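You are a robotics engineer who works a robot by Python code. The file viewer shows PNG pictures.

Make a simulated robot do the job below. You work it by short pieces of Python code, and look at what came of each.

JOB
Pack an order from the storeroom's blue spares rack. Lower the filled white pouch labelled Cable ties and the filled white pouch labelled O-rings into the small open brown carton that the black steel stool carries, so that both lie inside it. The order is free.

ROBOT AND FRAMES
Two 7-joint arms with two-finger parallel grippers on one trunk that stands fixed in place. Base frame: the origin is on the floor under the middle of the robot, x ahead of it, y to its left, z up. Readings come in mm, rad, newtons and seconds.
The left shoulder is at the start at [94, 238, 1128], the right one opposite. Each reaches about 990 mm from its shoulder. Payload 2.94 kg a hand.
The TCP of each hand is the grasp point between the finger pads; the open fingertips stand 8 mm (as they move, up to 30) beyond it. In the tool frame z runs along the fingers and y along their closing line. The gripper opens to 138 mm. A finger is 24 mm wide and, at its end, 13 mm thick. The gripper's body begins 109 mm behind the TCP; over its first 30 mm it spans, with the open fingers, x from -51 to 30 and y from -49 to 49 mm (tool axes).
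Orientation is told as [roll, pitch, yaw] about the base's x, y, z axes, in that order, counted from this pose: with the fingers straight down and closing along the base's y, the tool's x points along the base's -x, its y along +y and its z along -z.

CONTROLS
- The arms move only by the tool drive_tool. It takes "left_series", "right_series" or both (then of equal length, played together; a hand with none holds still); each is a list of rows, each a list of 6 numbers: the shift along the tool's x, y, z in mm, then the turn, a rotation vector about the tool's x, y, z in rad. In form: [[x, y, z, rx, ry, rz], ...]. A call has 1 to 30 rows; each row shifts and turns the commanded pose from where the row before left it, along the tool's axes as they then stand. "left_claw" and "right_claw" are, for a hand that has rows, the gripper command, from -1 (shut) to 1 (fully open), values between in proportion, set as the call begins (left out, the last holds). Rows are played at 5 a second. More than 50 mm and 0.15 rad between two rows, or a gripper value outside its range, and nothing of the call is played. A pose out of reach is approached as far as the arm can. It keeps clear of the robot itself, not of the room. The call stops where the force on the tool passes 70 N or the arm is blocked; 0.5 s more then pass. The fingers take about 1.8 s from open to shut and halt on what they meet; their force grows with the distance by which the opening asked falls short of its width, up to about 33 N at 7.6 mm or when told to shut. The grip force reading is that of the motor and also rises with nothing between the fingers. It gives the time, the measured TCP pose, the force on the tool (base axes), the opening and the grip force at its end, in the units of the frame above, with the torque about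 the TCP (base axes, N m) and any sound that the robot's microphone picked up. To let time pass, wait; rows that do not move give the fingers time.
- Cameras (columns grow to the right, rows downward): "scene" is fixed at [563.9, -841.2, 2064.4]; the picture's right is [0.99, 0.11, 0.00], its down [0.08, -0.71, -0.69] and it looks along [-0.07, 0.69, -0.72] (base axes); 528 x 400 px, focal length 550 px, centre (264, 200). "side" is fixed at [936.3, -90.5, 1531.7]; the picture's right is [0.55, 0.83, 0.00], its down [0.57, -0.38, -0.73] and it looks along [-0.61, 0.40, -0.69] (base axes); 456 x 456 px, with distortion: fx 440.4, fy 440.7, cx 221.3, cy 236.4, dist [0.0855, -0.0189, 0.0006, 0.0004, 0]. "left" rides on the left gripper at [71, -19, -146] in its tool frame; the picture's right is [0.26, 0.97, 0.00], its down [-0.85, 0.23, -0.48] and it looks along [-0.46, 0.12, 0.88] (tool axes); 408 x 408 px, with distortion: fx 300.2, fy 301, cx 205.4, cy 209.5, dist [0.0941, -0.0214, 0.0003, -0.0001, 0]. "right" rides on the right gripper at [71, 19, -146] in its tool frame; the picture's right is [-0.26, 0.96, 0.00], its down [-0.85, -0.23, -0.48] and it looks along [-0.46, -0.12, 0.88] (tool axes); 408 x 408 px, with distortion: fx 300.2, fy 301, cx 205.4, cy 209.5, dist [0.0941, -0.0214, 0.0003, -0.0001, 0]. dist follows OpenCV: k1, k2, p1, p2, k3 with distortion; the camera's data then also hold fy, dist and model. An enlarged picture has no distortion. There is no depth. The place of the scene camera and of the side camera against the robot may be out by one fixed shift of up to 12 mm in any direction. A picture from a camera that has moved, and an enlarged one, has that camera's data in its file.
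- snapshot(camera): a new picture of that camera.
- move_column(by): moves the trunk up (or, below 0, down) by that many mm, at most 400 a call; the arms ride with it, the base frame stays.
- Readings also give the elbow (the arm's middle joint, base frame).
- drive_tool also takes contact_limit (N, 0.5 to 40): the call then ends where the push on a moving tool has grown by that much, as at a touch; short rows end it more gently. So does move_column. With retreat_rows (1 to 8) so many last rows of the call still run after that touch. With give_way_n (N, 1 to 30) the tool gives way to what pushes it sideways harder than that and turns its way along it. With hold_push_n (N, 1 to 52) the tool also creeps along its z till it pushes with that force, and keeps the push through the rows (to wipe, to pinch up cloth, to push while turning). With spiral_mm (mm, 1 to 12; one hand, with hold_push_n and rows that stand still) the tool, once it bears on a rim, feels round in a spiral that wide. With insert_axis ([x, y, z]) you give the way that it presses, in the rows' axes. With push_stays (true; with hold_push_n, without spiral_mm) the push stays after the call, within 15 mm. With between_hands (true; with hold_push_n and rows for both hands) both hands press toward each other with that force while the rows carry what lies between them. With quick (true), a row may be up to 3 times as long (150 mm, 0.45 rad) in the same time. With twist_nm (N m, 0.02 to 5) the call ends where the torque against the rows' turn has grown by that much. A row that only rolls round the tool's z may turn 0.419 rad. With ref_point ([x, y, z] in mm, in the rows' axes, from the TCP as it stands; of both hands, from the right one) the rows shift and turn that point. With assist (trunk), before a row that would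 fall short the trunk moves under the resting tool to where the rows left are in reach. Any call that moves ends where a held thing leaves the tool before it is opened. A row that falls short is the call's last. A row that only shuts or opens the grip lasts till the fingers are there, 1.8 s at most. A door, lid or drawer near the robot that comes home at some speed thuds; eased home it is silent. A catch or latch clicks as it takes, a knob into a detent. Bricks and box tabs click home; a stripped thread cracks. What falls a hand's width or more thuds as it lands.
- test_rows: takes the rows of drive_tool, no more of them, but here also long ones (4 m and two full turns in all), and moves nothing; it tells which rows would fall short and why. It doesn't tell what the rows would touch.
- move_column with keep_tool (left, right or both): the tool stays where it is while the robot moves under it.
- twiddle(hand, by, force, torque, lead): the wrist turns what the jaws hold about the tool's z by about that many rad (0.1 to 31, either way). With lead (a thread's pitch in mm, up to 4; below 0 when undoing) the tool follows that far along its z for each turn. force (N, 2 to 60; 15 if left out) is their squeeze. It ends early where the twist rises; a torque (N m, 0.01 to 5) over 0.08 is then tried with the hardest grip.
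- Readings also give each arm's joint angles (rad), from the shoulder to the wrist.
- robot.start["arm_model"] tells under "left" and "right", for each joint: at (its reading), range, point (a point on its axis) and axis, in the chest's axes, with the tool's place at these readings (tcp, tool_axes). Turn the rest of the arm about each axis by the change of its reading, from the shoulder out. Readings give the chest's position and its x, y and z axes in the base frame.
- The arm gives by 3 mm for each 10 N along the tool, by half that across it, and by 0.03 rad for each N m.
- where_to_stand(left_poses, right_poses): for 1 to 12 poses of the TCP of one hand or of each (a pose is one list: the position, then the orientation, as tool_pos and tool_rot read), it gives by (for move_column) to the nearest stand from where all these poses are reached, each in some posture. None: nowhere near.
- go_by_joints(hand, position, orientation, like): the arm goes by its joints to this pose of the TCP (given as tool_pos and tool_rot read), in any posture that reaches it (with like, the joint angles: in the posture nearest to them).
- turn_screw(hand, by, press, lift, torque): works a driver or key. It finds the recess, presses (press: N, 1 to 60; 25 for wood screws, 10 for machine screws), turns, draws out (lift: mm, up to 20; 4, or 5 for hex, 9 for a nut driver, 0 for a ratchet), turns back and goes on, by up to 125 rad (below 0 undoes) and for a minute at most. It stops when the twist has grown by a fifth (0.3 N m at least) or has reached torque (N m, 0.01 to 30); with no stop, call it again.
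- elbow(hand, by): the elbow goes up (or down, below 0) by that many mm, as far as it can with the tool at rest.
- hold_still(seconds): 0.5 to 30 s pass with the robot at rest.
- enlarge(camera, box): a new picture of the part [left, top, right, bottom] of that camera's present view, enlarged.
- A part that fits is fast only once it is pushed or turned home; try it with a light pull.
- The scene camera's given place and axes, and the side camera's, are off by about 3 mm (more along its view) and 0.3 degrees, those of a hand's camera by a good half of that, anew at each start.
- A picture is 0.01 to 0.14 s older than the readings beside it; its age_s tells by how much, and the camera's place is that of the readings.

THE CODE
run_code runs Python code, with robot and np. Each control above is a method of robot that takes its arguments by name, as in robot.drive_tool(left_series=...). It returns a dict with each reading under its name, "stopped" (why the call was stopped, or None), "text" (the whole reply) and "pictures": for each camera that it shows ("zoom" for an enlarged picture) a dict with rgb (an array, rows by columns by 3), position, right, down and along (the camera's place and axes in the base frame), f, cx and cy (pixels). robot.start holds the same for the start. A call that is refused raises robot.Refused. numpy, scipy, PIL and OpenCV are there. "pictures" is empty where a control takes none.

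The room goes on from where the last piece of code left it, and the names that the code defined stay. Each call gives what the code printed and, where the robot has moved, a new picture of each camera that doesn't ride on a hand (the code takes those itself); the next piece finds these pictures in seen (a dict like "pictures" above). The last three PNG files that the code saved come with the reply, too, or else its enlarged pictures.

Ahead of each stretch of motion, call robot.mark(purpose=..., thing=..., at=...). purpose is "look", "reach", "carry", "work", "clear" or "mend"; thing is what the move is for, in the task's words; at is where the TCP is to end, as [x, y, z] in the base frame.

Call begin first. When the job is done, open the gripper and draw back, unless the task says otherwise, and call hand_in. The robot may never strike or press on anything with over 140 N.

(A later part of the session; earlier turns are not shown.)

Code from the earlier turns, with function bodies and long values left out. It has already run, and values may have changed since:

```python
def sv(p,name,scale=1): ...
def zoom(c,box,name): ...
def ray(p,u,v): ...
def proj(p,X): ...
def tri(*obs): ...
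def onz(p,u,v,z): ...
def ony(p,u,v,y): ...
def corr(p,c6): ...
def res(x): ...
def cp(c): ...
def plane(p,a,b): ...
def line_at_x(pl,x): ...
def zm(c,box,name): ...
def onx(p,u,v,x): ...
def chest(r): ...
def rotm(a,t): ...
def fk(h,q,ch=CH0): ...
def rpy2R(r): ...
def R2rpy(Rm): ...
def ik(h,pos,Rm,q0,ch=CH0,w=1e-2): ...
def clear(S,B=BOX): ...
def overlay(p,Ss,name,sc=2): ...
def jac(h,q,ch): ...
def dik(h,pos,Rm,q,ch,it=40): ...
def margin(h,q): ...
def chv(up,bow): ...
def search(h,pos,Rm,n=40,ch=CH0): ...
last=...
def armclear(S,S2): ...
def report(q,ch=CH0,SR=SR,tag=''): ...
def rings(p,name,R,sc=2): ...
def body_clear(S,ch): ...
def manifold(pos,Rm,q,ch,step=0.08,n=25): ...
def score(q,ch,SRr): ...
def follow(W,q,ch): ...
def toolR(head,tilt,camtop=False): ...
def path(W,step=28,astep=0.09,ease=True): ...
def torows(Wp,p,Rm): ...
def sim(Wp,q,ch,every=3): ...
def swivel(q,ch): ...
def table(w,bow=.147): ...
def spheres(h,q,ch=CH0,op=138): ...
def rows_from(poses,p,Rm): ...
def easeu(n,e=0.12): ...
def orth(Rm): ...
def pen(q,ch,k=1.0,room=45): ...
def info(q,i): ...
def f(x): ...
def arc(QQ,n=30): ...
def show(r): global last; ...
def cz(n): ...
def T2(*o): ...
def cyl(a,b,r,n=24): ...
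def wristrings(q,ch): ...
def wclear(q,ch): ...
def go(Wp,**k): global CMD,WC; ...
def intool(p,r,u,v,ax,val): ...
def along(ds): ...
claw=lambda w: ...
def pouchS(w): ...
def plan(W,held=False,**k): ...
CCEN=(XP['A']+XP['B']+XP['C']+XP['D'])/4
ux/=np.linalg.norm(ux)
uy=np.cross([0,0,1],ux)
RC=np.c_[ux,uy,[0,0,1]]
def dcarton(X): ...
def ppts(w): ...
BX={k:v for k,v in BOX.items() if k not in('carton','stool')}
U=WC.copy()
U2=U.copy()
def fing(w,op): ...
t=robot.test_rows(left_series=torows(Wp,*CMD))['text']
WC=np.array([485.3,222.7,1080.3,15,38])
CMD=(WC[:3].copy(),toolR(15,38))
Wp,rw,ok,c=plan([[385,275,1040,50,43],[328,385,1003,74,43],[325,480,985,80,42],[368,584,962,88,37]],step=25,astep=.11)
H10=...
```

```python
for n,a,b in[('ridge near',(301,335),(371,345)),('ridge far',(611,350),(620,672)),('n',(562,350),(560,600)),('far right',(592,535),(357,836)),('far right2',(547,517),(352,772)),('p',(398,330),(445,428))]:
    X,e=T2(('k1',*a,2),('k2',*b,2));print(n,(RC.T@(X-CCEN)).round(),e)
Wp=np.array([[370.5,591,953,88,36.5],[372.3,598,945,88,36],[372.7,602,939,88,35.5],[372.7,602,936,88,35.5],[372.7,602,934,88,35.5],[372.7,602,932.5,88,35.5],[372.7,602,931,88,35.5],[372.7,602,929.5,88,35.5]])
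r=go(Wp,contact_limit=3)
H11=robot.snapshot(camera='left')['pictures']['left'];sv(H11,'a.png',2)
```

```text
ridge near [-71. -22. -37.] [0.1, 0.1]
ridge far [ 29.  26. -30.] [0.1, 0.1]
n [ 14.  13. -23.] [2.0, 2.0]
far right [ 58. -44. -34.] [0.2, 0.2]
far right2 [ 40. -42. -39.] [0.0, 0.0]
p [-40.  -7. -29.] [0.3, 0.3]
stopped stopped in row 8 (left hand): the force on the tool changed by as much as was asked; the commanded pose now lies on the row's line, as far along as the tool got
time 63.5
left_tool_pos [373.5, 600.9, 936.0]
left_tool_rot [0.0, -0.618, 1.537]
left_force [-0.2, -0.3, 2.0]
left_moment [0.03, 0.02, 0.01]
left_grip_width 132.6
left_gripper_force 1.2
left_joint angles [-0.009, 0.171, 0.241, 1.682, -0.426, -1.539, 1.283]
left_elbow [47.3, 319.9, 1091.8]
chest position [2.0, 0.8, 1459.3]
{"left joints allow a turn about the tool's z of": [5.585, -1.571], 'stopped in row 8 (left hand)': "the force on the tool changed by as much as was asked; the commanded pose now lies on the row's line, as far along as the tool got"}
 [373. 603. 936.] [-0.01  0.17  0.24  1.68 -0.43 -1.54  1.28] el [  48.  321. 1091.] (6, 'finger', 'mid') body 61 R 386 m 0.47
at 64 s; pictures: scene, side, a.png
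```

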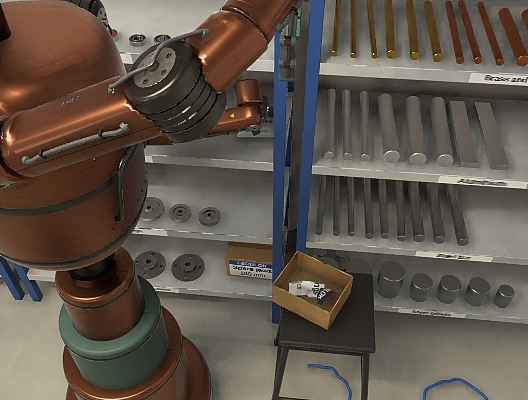

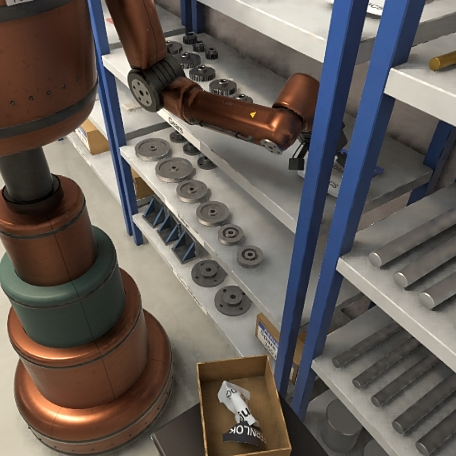

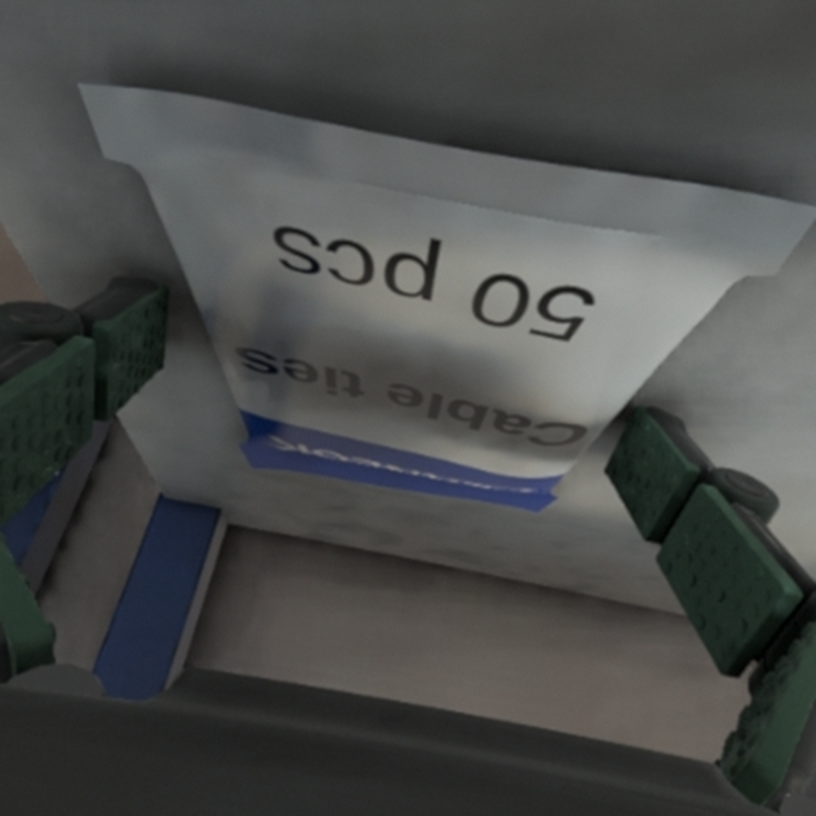

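```python
WC=np.array([372.7,602,935.7,88,35.5]);CMD=(WC[:3].copy(),toolR(88,35.5))
r=go(along([-5,-9.5,-13,-15.5,-17.3,-18.2,-18.5,-18.5,-18.5,-18.5]),left_claw=-1)
H12=robot.snapshot(camera='left')['pictures']['left'];sv(H12,'a.png',2)
zm('side',[280,110,400,230],'w2')
```

```text
stopped None
time 66.9
left_tool_pos [371.1, 591.9, 953.3]
left_tool_rot [0.0, -0.62, 1.535]
left_force [1.1, 0.0, 3.0]
left_moment [0.0, -0.07, -0.03]
left_grip_width 26.9
left_gripper_force 3.3
left_joint angles [-0.007, 0.155, 0.236, 1.737, -0.443, -1.587, 1.262]
left_elbow [45.7, 314.4, 1091.3]
chest position [2.1, 0.5, 1459.4]
{'left_mean force': [0.36, -0.1, 1.57], 'right_mean force': [0.21, 0.03, 0.05], "left joints allow a turn about the tool's z of": [5.585, -1.396]}
 [373. 592. 953.] [-0.01  0.16  0.24  1.74 -0.44 -1.59  1.26] el [  49.  315. 1090.] (9, 'wrist', 'post') body 56 R 386 m 0.42
at 67 s; pictures: scene, side, a.png, w2.png
```

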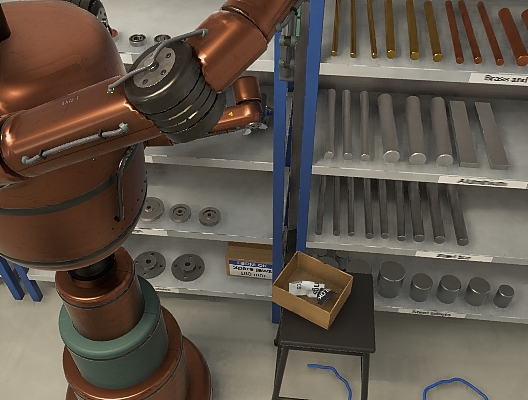

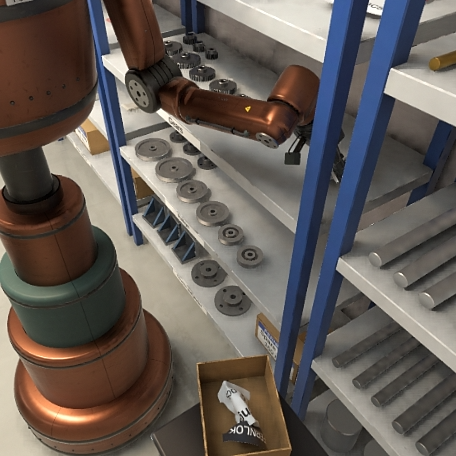

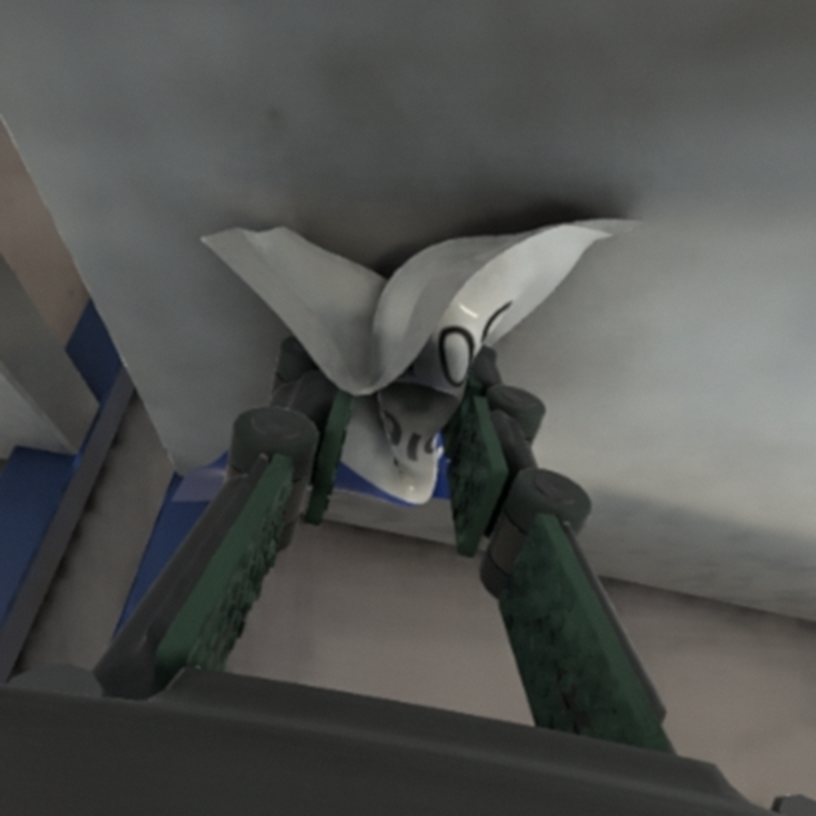

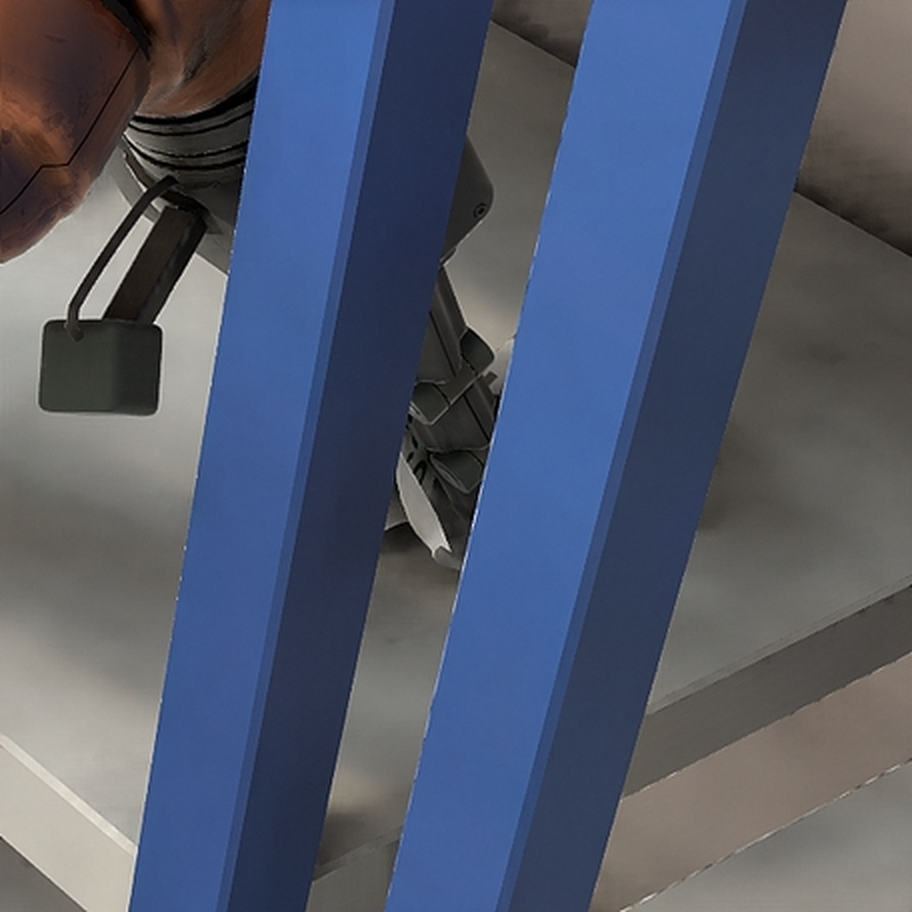

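```python
r=robot.hold_still(seconds=0.6);show(r)
H12=robot.snapshot(camera='left')['pictures']['left'];sv(H12,'a.png',2)
```

```text
stopped None
time 71.6
left_tool_pos [371.0, 591.2, 953.1]
left_tool_rot [-0.003, -0.624, 1.534]
left_force [-0.3, -0.6, 3.7]
left_moment [0.01, -0.01, -0.04]
left_grip_width 9.8
left_gripper_force 32.1
left_joint angles [-0.012, 0.154, 0.234, 1.74, -0.447, -1.581, 1.264]
left_elbow [44.9, 309.2, 1092.0]
chest position [1.9, 0.5, 1459.4]
{'left_mean force': [-0.31, 0.0, 3.29], 'right_mean force': [0.14, -0.01, -0.03]}
 [372. 592. 953.] [-0.01  0.15  0.23  1.74 -0.45 -1.58  1.26] el [  47.  314. 1090.] (11, 'wrist', 'post') body 55 R 386 m 0.43
at 72 s; pictures: scene, side, a.png
```

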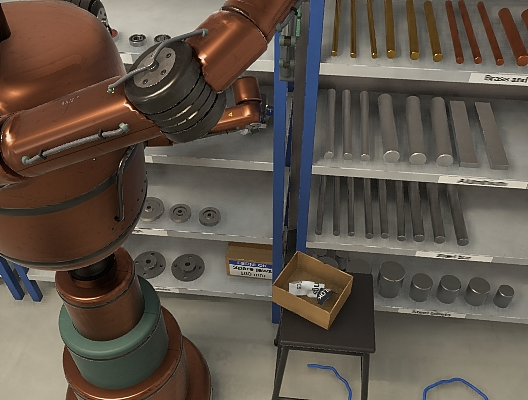

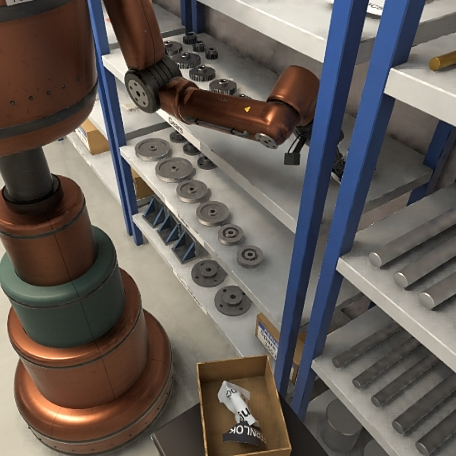

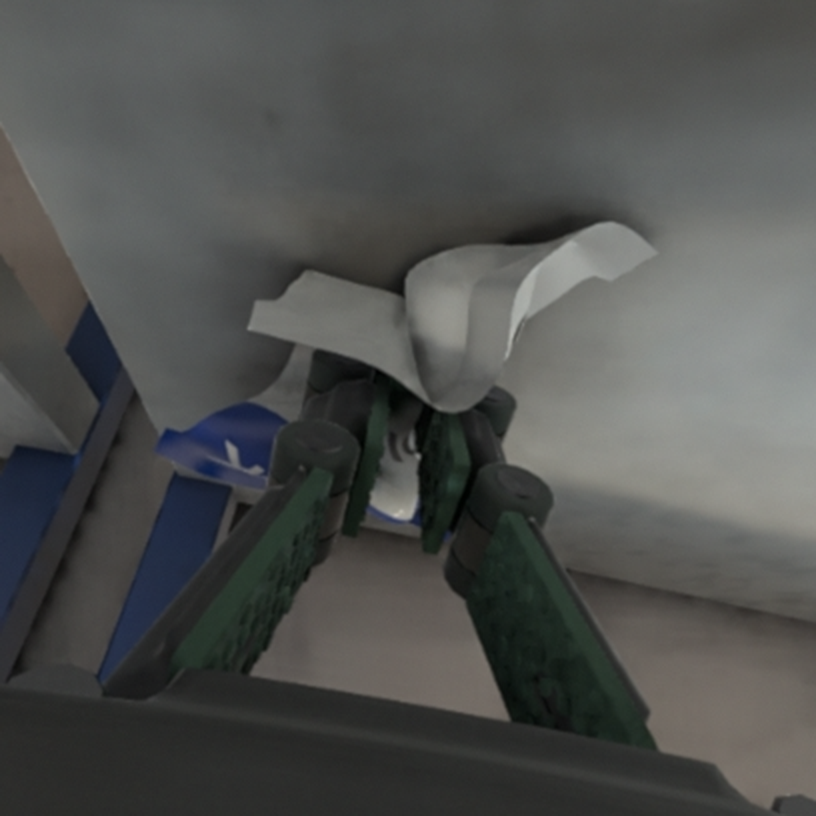

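```python
Wp,rw,ok,c=plan([[364,570,971,87,39.5],[336,480,990,87,42],[320,385,1000,84,43],[333,305,1012,69,43],[390,262,1022,48,42],[475,228,1025,18,38]],held=True,step=25,astep=.115)
if ok and len(Wp)<=30:
    robot.mark(purpose='carry',thing='white pouch labelled Cable ties',at=[595,215,615])
    r=go(Wp)
    H13=robot.snapshot(camera='left')['pictures']['left'];sv(H13,'a.png',2)
    zm('side',[160,170,310,320],'w4');zm('scene',[245,160,335,240],'w7')
```

```text
25 3po/mid 10po/mid 17po/mid 22po/mid 26po/mid 29po/mid 32po/mid 35po/mid 45po/mid 48po/mid 51po/mid 53po/pos 44po/pos 32po/pos 33po/pos 44po/pos 55po/pos 38po/pos 40po/pos 53po/pos 68po/pos 74po/pos 82po/pos 88po/pos 91po/pos margin 0.25
 [ 475.  228. 1025.] [-0.08  0.09 -0.47  2.12 -0.4  -1.51  0.7 ] el [  17.  270. 1084.] (98, 'finger', 'post') body 20 R 315 m 0.39
every row is in reach
stopped None
time 81.2
left_tool_pos [473.3, 227.6, 1027.0]
left_tool_rot [-0.002, -0.661, 0.318]
left_force [0.2, -0.1, -0.7]
left_moment [0.03, -0.01, 0.06]
left_grip_width 5.3
left_gripper_force 33.1
left_joint angles [-0.07, 0.129, -0.492, 2.129, -0.38, -1.527, 0.74]
left_elbow [21.3, 283.5, 1088.4]
chest position [2.2, 0.6, 1459.4]
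{"left joints allow a turn about the tool's z of": [5.76, -0.524]}
 [ 475.  229. 1026.] [-0.07  0.13 -0.49  2.13 -0.38 -1.53  0.74] el [  22.  283. 1085.] (97, 'finger', 'post') body 26 R 314 m 0.38
at 82 s; pictures: scene, side, a.png, w4.png, w7.png
```

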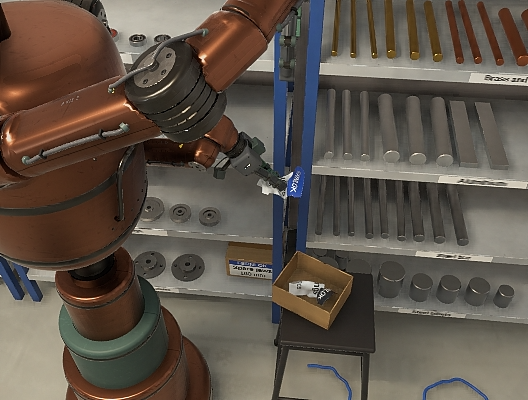

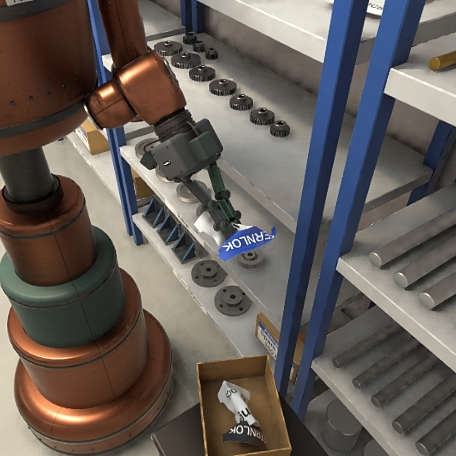

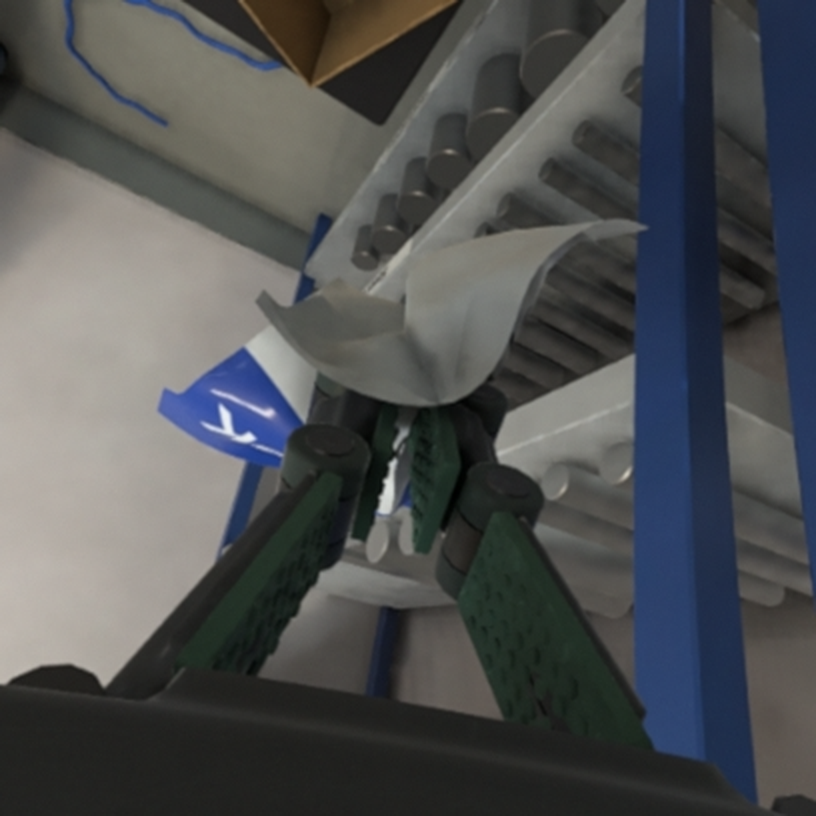

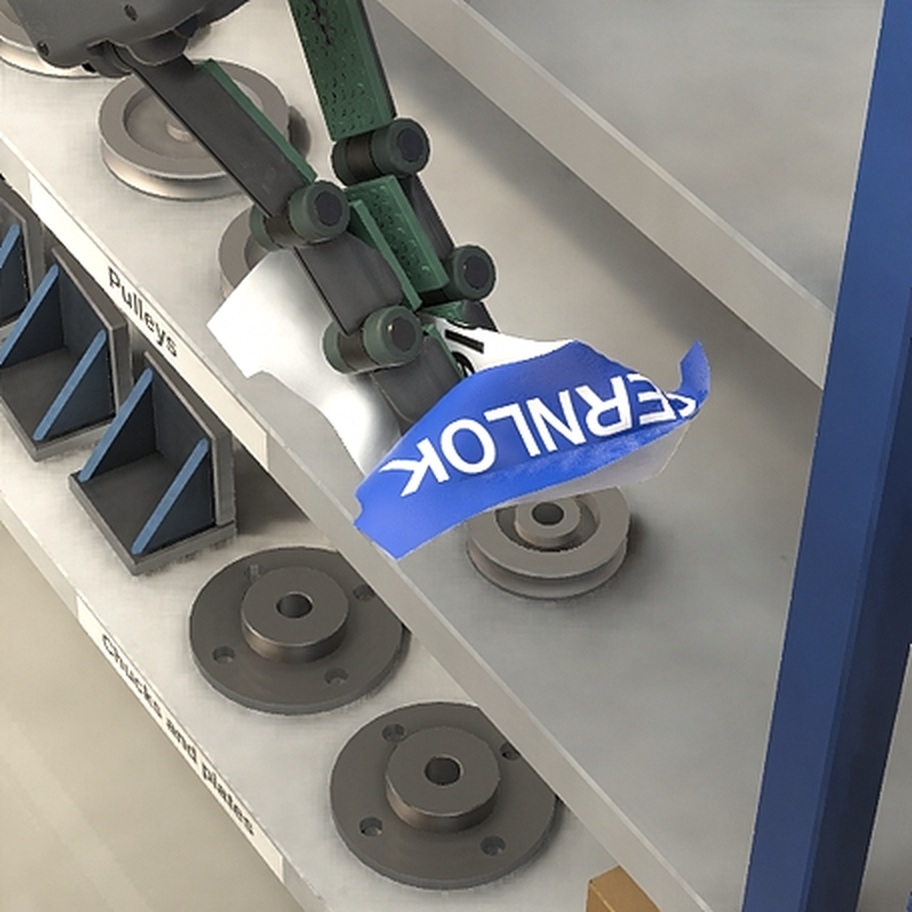

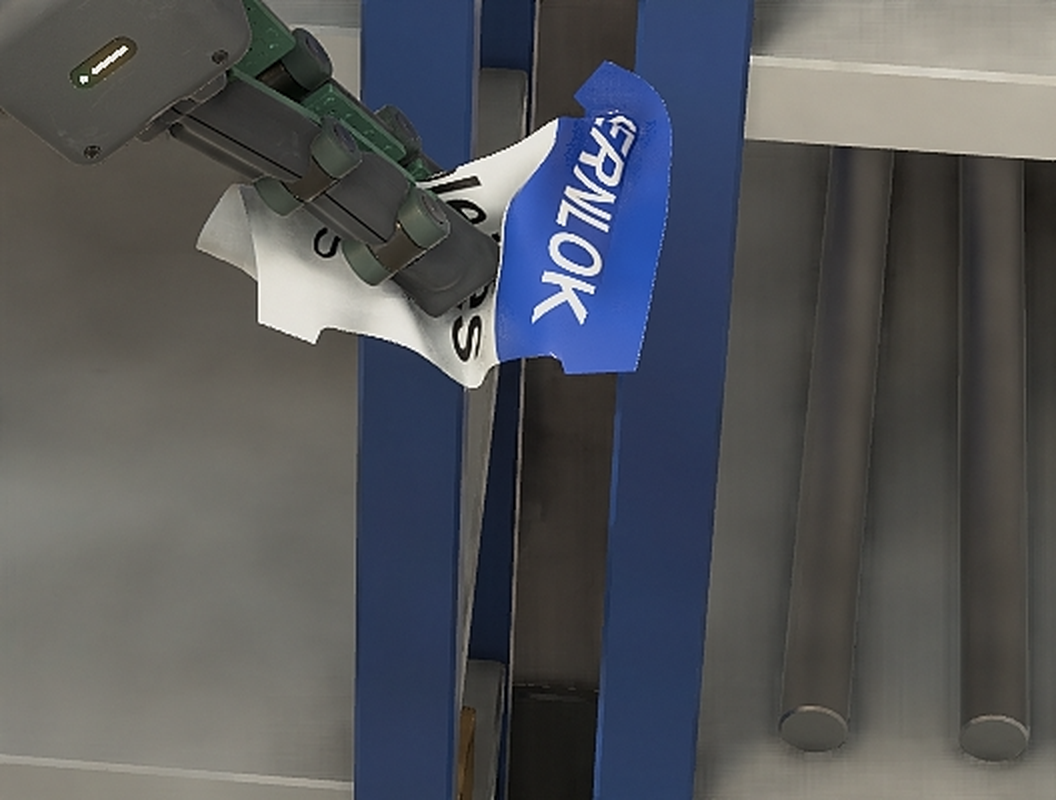

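```python
Tp=np.array(last['left_tool_pos']);Rt=rpy2R(last['left_tool_rot'])
r=robot.move_column(by=-270);show(r)
if r['stopped'] is None:
    WC[2]=r['left_tool_pos'][2]-1;CMD=(WC[:3].copy(),CMD[1])
    PL=CCEN-26*ux+11*uy
    r=go(path([WC,[555,203,748,-17,33],[PL[0]+1,PL[1],722,-25.4,31]],step=22,astep=.11))
PT2=[]
for a,b in[((398,558),(637,371)),((354,525),(565,374)),((697,340),(609,61)),((207,323),(259,322)),((243,377),(315,344)),((577,340),(520,190))]:
    X,e=T2(('w4',*a,2),('w7',*b,2));l=Rt.T@(X-Tp);PT2.append(l);print(e,(RC.T@(WC[:3]+CMD[1]@l-CCEN)).round())
zm('side',[160,310,306,456],'w5');zm('scene',[260,230,370,335],'k1')
H14=robot.snapshot(camera='left')['pictures']['left'];sv(H14,'a.png',2)
```

```text
stopped None
time 89.7
left_tool_pos [474.1, 227.3, 757.6]
left_tool_rot [-0.006, -0.663, 0.317]
left_force [0.0, -0.1, -0.7]
left_moment [-0.01, 0.01, -0.01]
left_grip_width 5.3
left_gripper_force 33.0
left_joint angles [-0.063, 0.136, -0.506, 2.197, -0.415, -1.531, 0.742]
left_elbow [22.8, 283.3, 815.6]
chest position [28.5, -1.1, 1189.9]
{}
 [474. 226. 758.] [-0.06  0.14 -0.51  2.2  -0.42 -1.53  0.74] el [ 22. 284. 815.] (70, 'elbow', 'mid') body 21 R 315 m 0.32
stopped stopped in row 9 (left hand): the arm was blocked (forearm on something outside); the commanded pose is now the measured one
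time 92.8
left_tool_pos [556.1, 197.2, 740.5]
left_tool_rot [-0.005, -0.562, -0.325]
left_force [0.6, -1.0, -0.9]
left_moment [0.04, 0.02, 0.0]
left_grip_width 4.5
left_gripper_force 32.7
left_joint angles [0.161, 0.314, -0.367, 2.07, 0.232, -1.452, 0.215]
left_elbow [113.9, 348.4, 832.1]
chest position [28.9, -1.1, 1190.2]
{"left joints allow a turn about the tool's z of": [5.411, -1.047], 'the left forearm leant on something, up to 46 N': '', 'hardest press of base, trunk or arm so far': '38 N', 'stops so far': 1, 'stopped in row 9 (left hand)': 'the arm was blocked (forearm on something outside); the commanded pose is now the measured one'}
 [557. 196. 740.] [ 0.16  0.31 -0.37  2.07  0.23 -1.45  0.22] el [114. 350. 832.] (3, 'elbow', 'mid') body 95 R 294 m 0.44
[0.1, 0.1] [ 21. -61.  58.]
[0.4, 0.4] [  3. -56.  57.]
[0.3, 0.3] [41. 46. 66.]
[0.0, 0.0] [-72. -26.  73.]
[0.4, 0.4] [-59. -28.  62.]
[8.1, 8.1] [ 9. 29. 55.]
at 94 s; hardest press of base, trunk or arm so far: 38 N; pictures: scene, side, w5.png, k1.png, a.png
```

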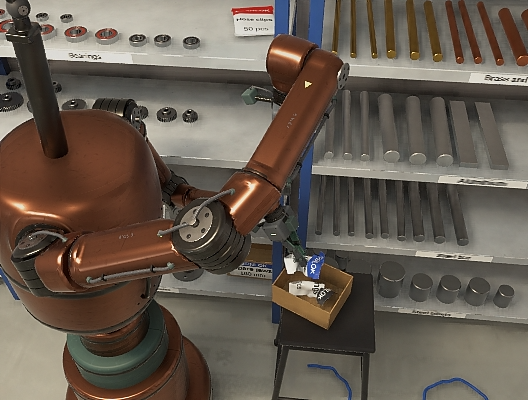

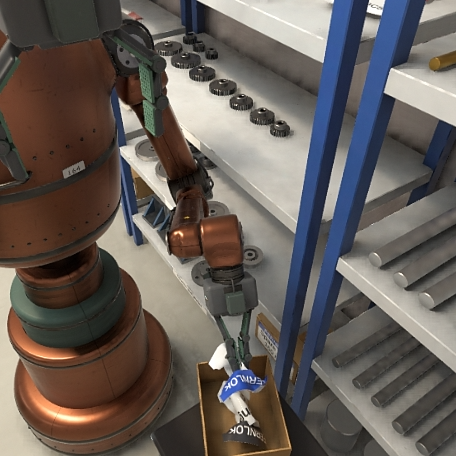

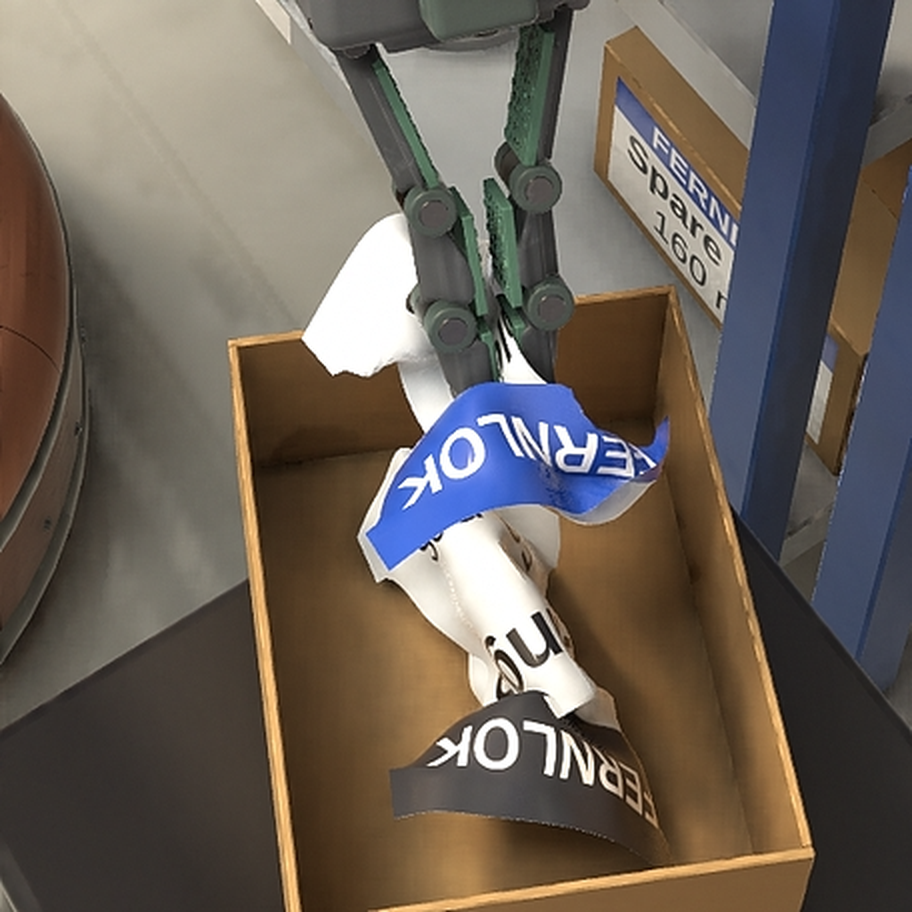

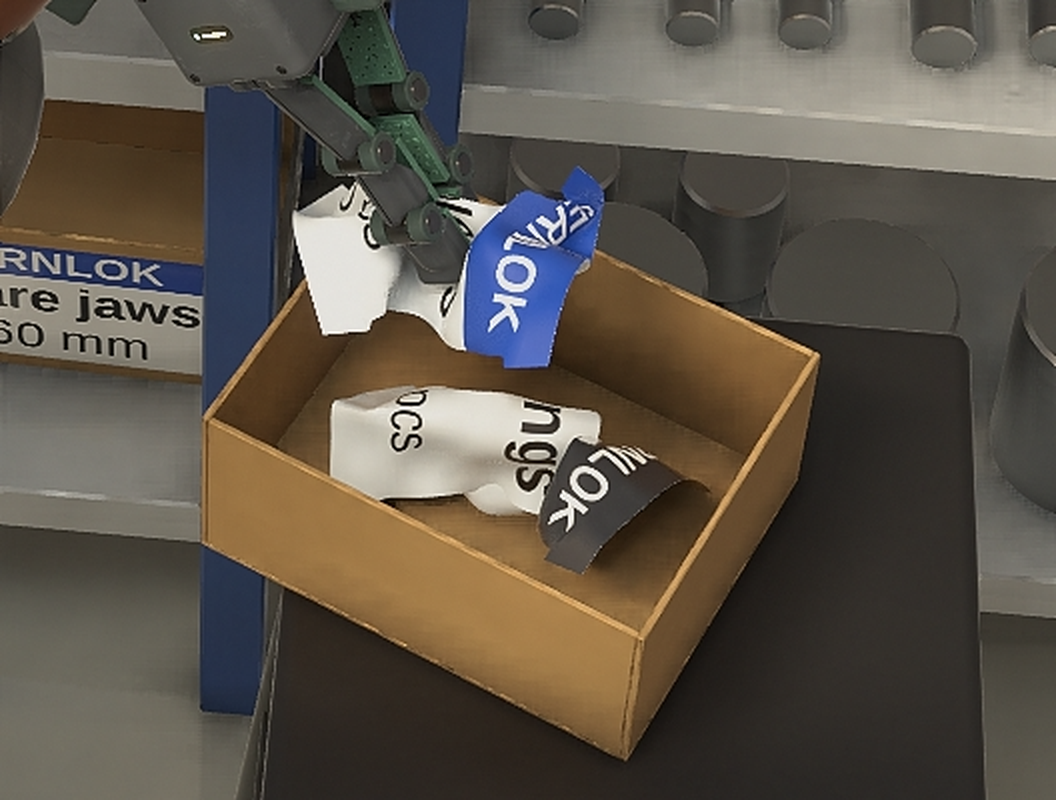

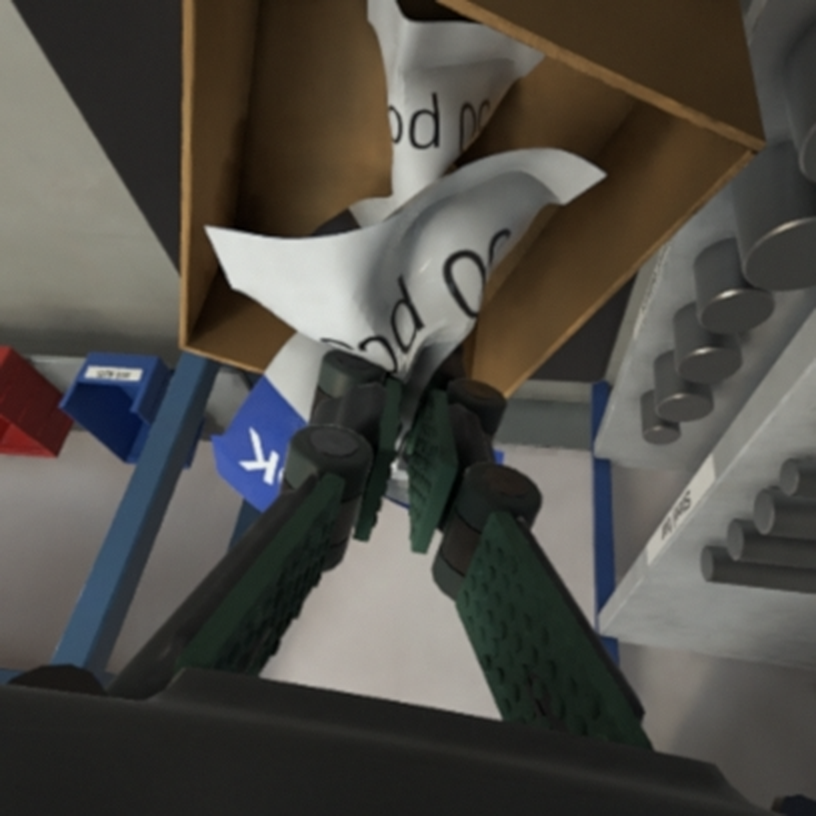

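```python
robot.mark(purpose='mend',thing='left elbow clear of the blue spares rack',at=[556,197,740])
r=robot.elbow(hand='left',by=-14);show(r)
def resync(r):
    global WC,CMD
    rp=r['left_tool_rot'];WC=np.r_[r['left_tool_pos'],np.degrees(rp[2]),-np.degrees(rp[1])];CMD=(WC[:3].copy(),rpy2R(rp))
resync(r)
def armsim(Wp):
    q=np.array(last['left_joint angles']);ch=chest(last);o=[]
    for w in Wp:
        q,e=dik('left',w[:3],toolR(w[3],w[4]),q,ch);o.append(clear(spheres('left',q,ch,last['left_grip_width']),BX)[0])
    return o
PL=CCEN-22*ux+19*uy
Wa=path([WC,[PL[0],PL[1],716,-25.4,30],[PL[0]+1,PL[1],684,-25.4,30]],step=14,astep=.08)
Wb=np.array([[PL[0]+1,PL[1],z,-25.4,30] for z in np.linspace(679,624,12)])
o=armsim(np.r_[Wa,Wb]);print(o)
if r['stopped'] is None and min(o)>30:
    robot.mark(purpose='carry',thing='white pouch labelled Cable ties',at=[float(PL[0]),float(PL[1]),624])
    r=go(Wa)
    if r['stopped'] is None: r=go(Wb,contact_limit=5)
zm('side',[160,310,306,456],'w5');zm('scene',[260,230,370,335],'k1')
H14=robot.snapshot(camera='left')['pictures']['left'];sv(H14,'a.png',2)
```

```text
stopped None
time 94.7
left_tool_pos [555.7, 197.5, 740.4]
left_tool_rot [-0.007, -0.562, -0.323]
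left_force [0.2, -1.0, -0.3]
left_moment [-0.05, -0.02, -0.06]
left_grip_width 4.5
left_gripper_force 32.7
left_joint angles [0.145, 0.211, -0.295, 2.061, 0.187, -1.484, 0.108]
left_elbow [105.0, 315.7, 821.2]
chest position [28.8, -0.9, 1190.4]
{'hardest press of base, trunk or arm so far': '38 N', 'stops so far': 1}
 [557. 198. 740.] [ 0.14  0.21 -0.3   2.06  0.19 -1.48  0.11] el [107. 315. 823.] (36, 'elbow', 'mid') body 65 R 288 m 0.45
[30, 20, 16, 17, 19, 20, 21, 21, 22, 22, 23, 24, 24, 25, 26, 26, 27, 28]
at 96 s; hardest press of base, trunk or arm so far: 38 N; pictures: scene, side, w5.png, k1.png, a.png
```

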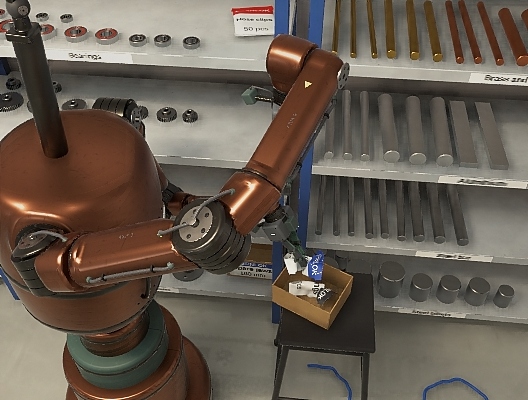

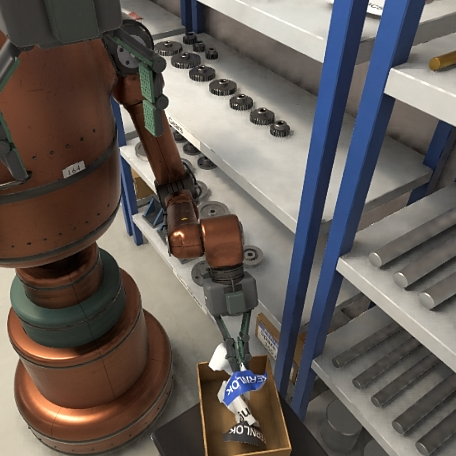

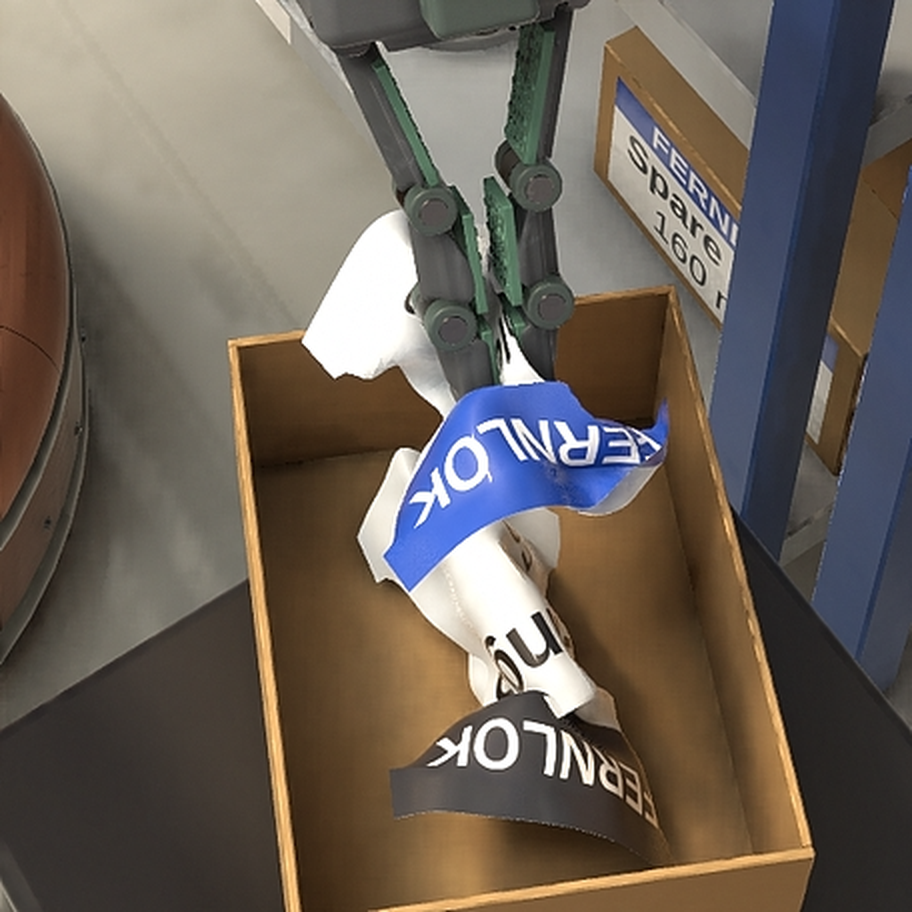

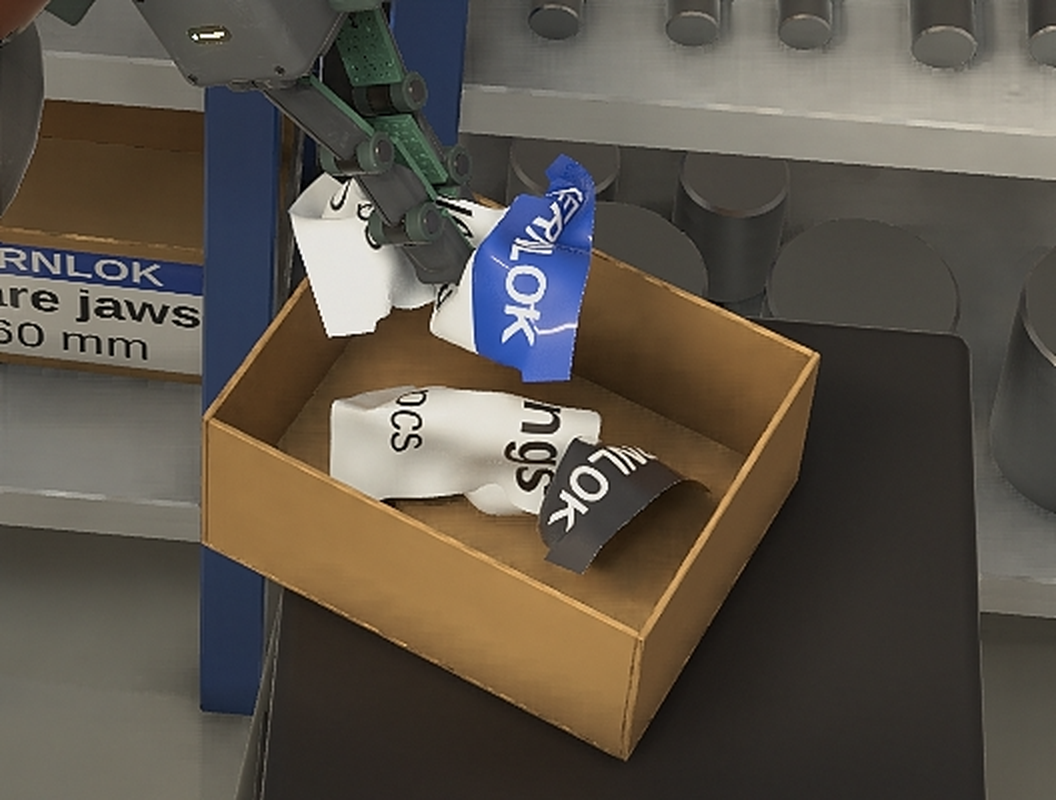

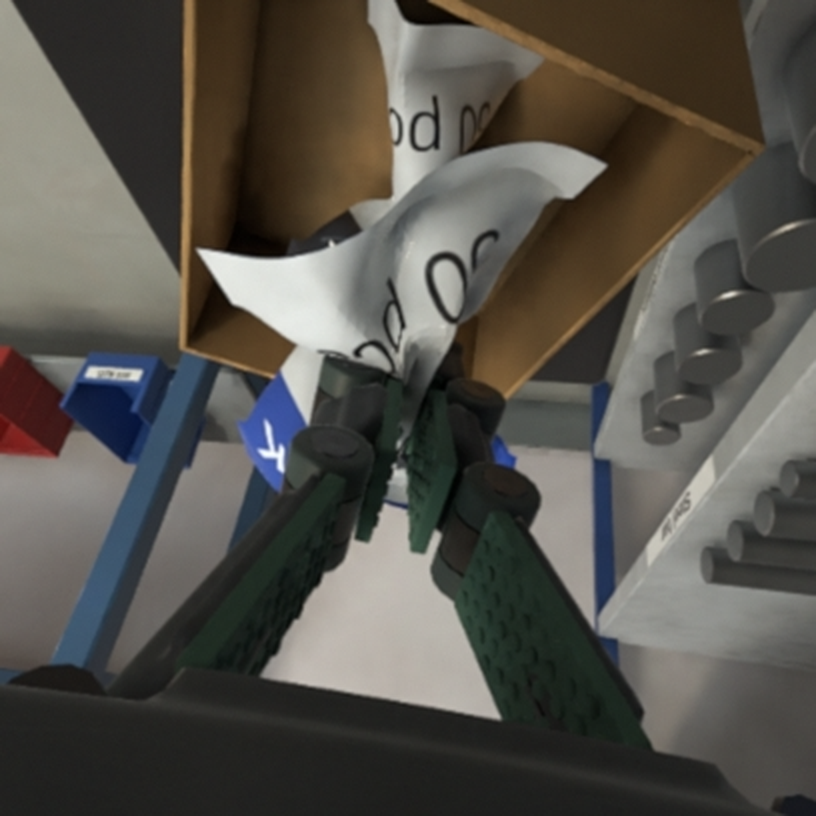

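```python
PL=CCEN-22*ux+15*uy
def mk():
    Wa=path([WC,[PL[0],PL[1],716,-19,31],[PL[0]+1,PL[1],684,-19,30]],step=14,astep=.08)
    Wb=np.array([[PL[0]+1,PL[1],z,-19,30] for z in np.linspace(679,624,12)]);return Wa,Wb
Wa,Wb=mk();o=armsim(np.r_[Wa,Wb]);print(o)
if min(o)<26:
    r=robot.elbow(hand='left',by=-12);show(r);resync(r);Wa,Wb=mk();o=armsim(np.r_[Wa,Wb]);print(o)
if min(o)>=26:
    robot.mark(purpose='carry',thing='white pouch labelled Cable ties',at=[float(PL[0]),float(PL[1]),624])
    r=go(Wa)
    if r['stopped'] is None and min(armsim(Wb))>20: r=go(Wb,contact_limit=5)
zm('side',[160,310,306,456],'w5');zm('scene',[260,230,370,335],'k1')
H14=robot.snapshot(camera='left')['pictures']['left'];sv(H14,'a.png',2)
```

```text
[36, 35, 35, 36, 37, 37, 38, 38, 39, 39, 40, 40, 41, 41, 42, 42, 43, 43]
stopped None
time 97.8
left_tool_pos [581.3, 200.1, 681.3]
left_tool_rot [0.002, -0.524, -0.334]
left_force [0.5, 0.1, -0.4]
left_moment [-0.03, 0.02, -0.03]
left_grip_width 4.1
left_gripper_force 33.3
left_joint angles [0.185, 0.208, -0.305, 1.861, 0.194, -1.363, 0.087]
left_elbow [123.2, 313.7, 826.9]
chest position [28.8, -1.1, 1190.4]
{"left joints allow a turn about the tool's z of": [5.411, -0.873], 'hardest press of base, trunk or arm so far': '38 N', 'stops so far': 1}
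 [582. 199. 684.] [ 0.18  0.21 -0.3   1.86  0.19 -1.36  0.09] el [122. 312. 826.] (14, 'finger', 'carton') body 67 R 327 m 0.61
stopped stopped in row 12 (left hand): the force on the tool changed by as much as was asked; the commanded pose now lies on the row's line, as far along as the tool got
time 101.1
left_tool_pos [582.9, 200.4, 630.3]
left_tool_rot [0.001, -0.526, -0.332]
left_force [0.0, 0.9, 2.7]
left_moment [-0.05, 0.0, -0.02]
left_grip_width 4.1
left_gripper_force 33.0
left_joint angles [0.166, 0.199, -0.323, 1.728, 0.18, -1.215, 0.07]
left_elbow [113.7, 312.5, 825.4]
chest position [28.5, -1.1, 1190.4]
{"left joints allow a turn about the tool's z of": [5.585, -0.873], 'hardest press of base, trunk or arm so far': '38 N', 'stops so far': 1, 'stopped in row 12 (left hand)': "the force on the tool changed by as much as was asked; the commanded pose now lies on the row's line, as far along as the tool got"}
 [583. 199. 631.] [ 0.17  0.2  -0.32  1.73  0.18 -1.22  0.07] el [115. 309. 824.] (-13, 'finger', 'carton') body 62 R 377 m 0.6
at 102 s; hardest press of base, trunk or arm so far: 38 N; pictures: scene, side, w5.png, k1.png, a.png
```

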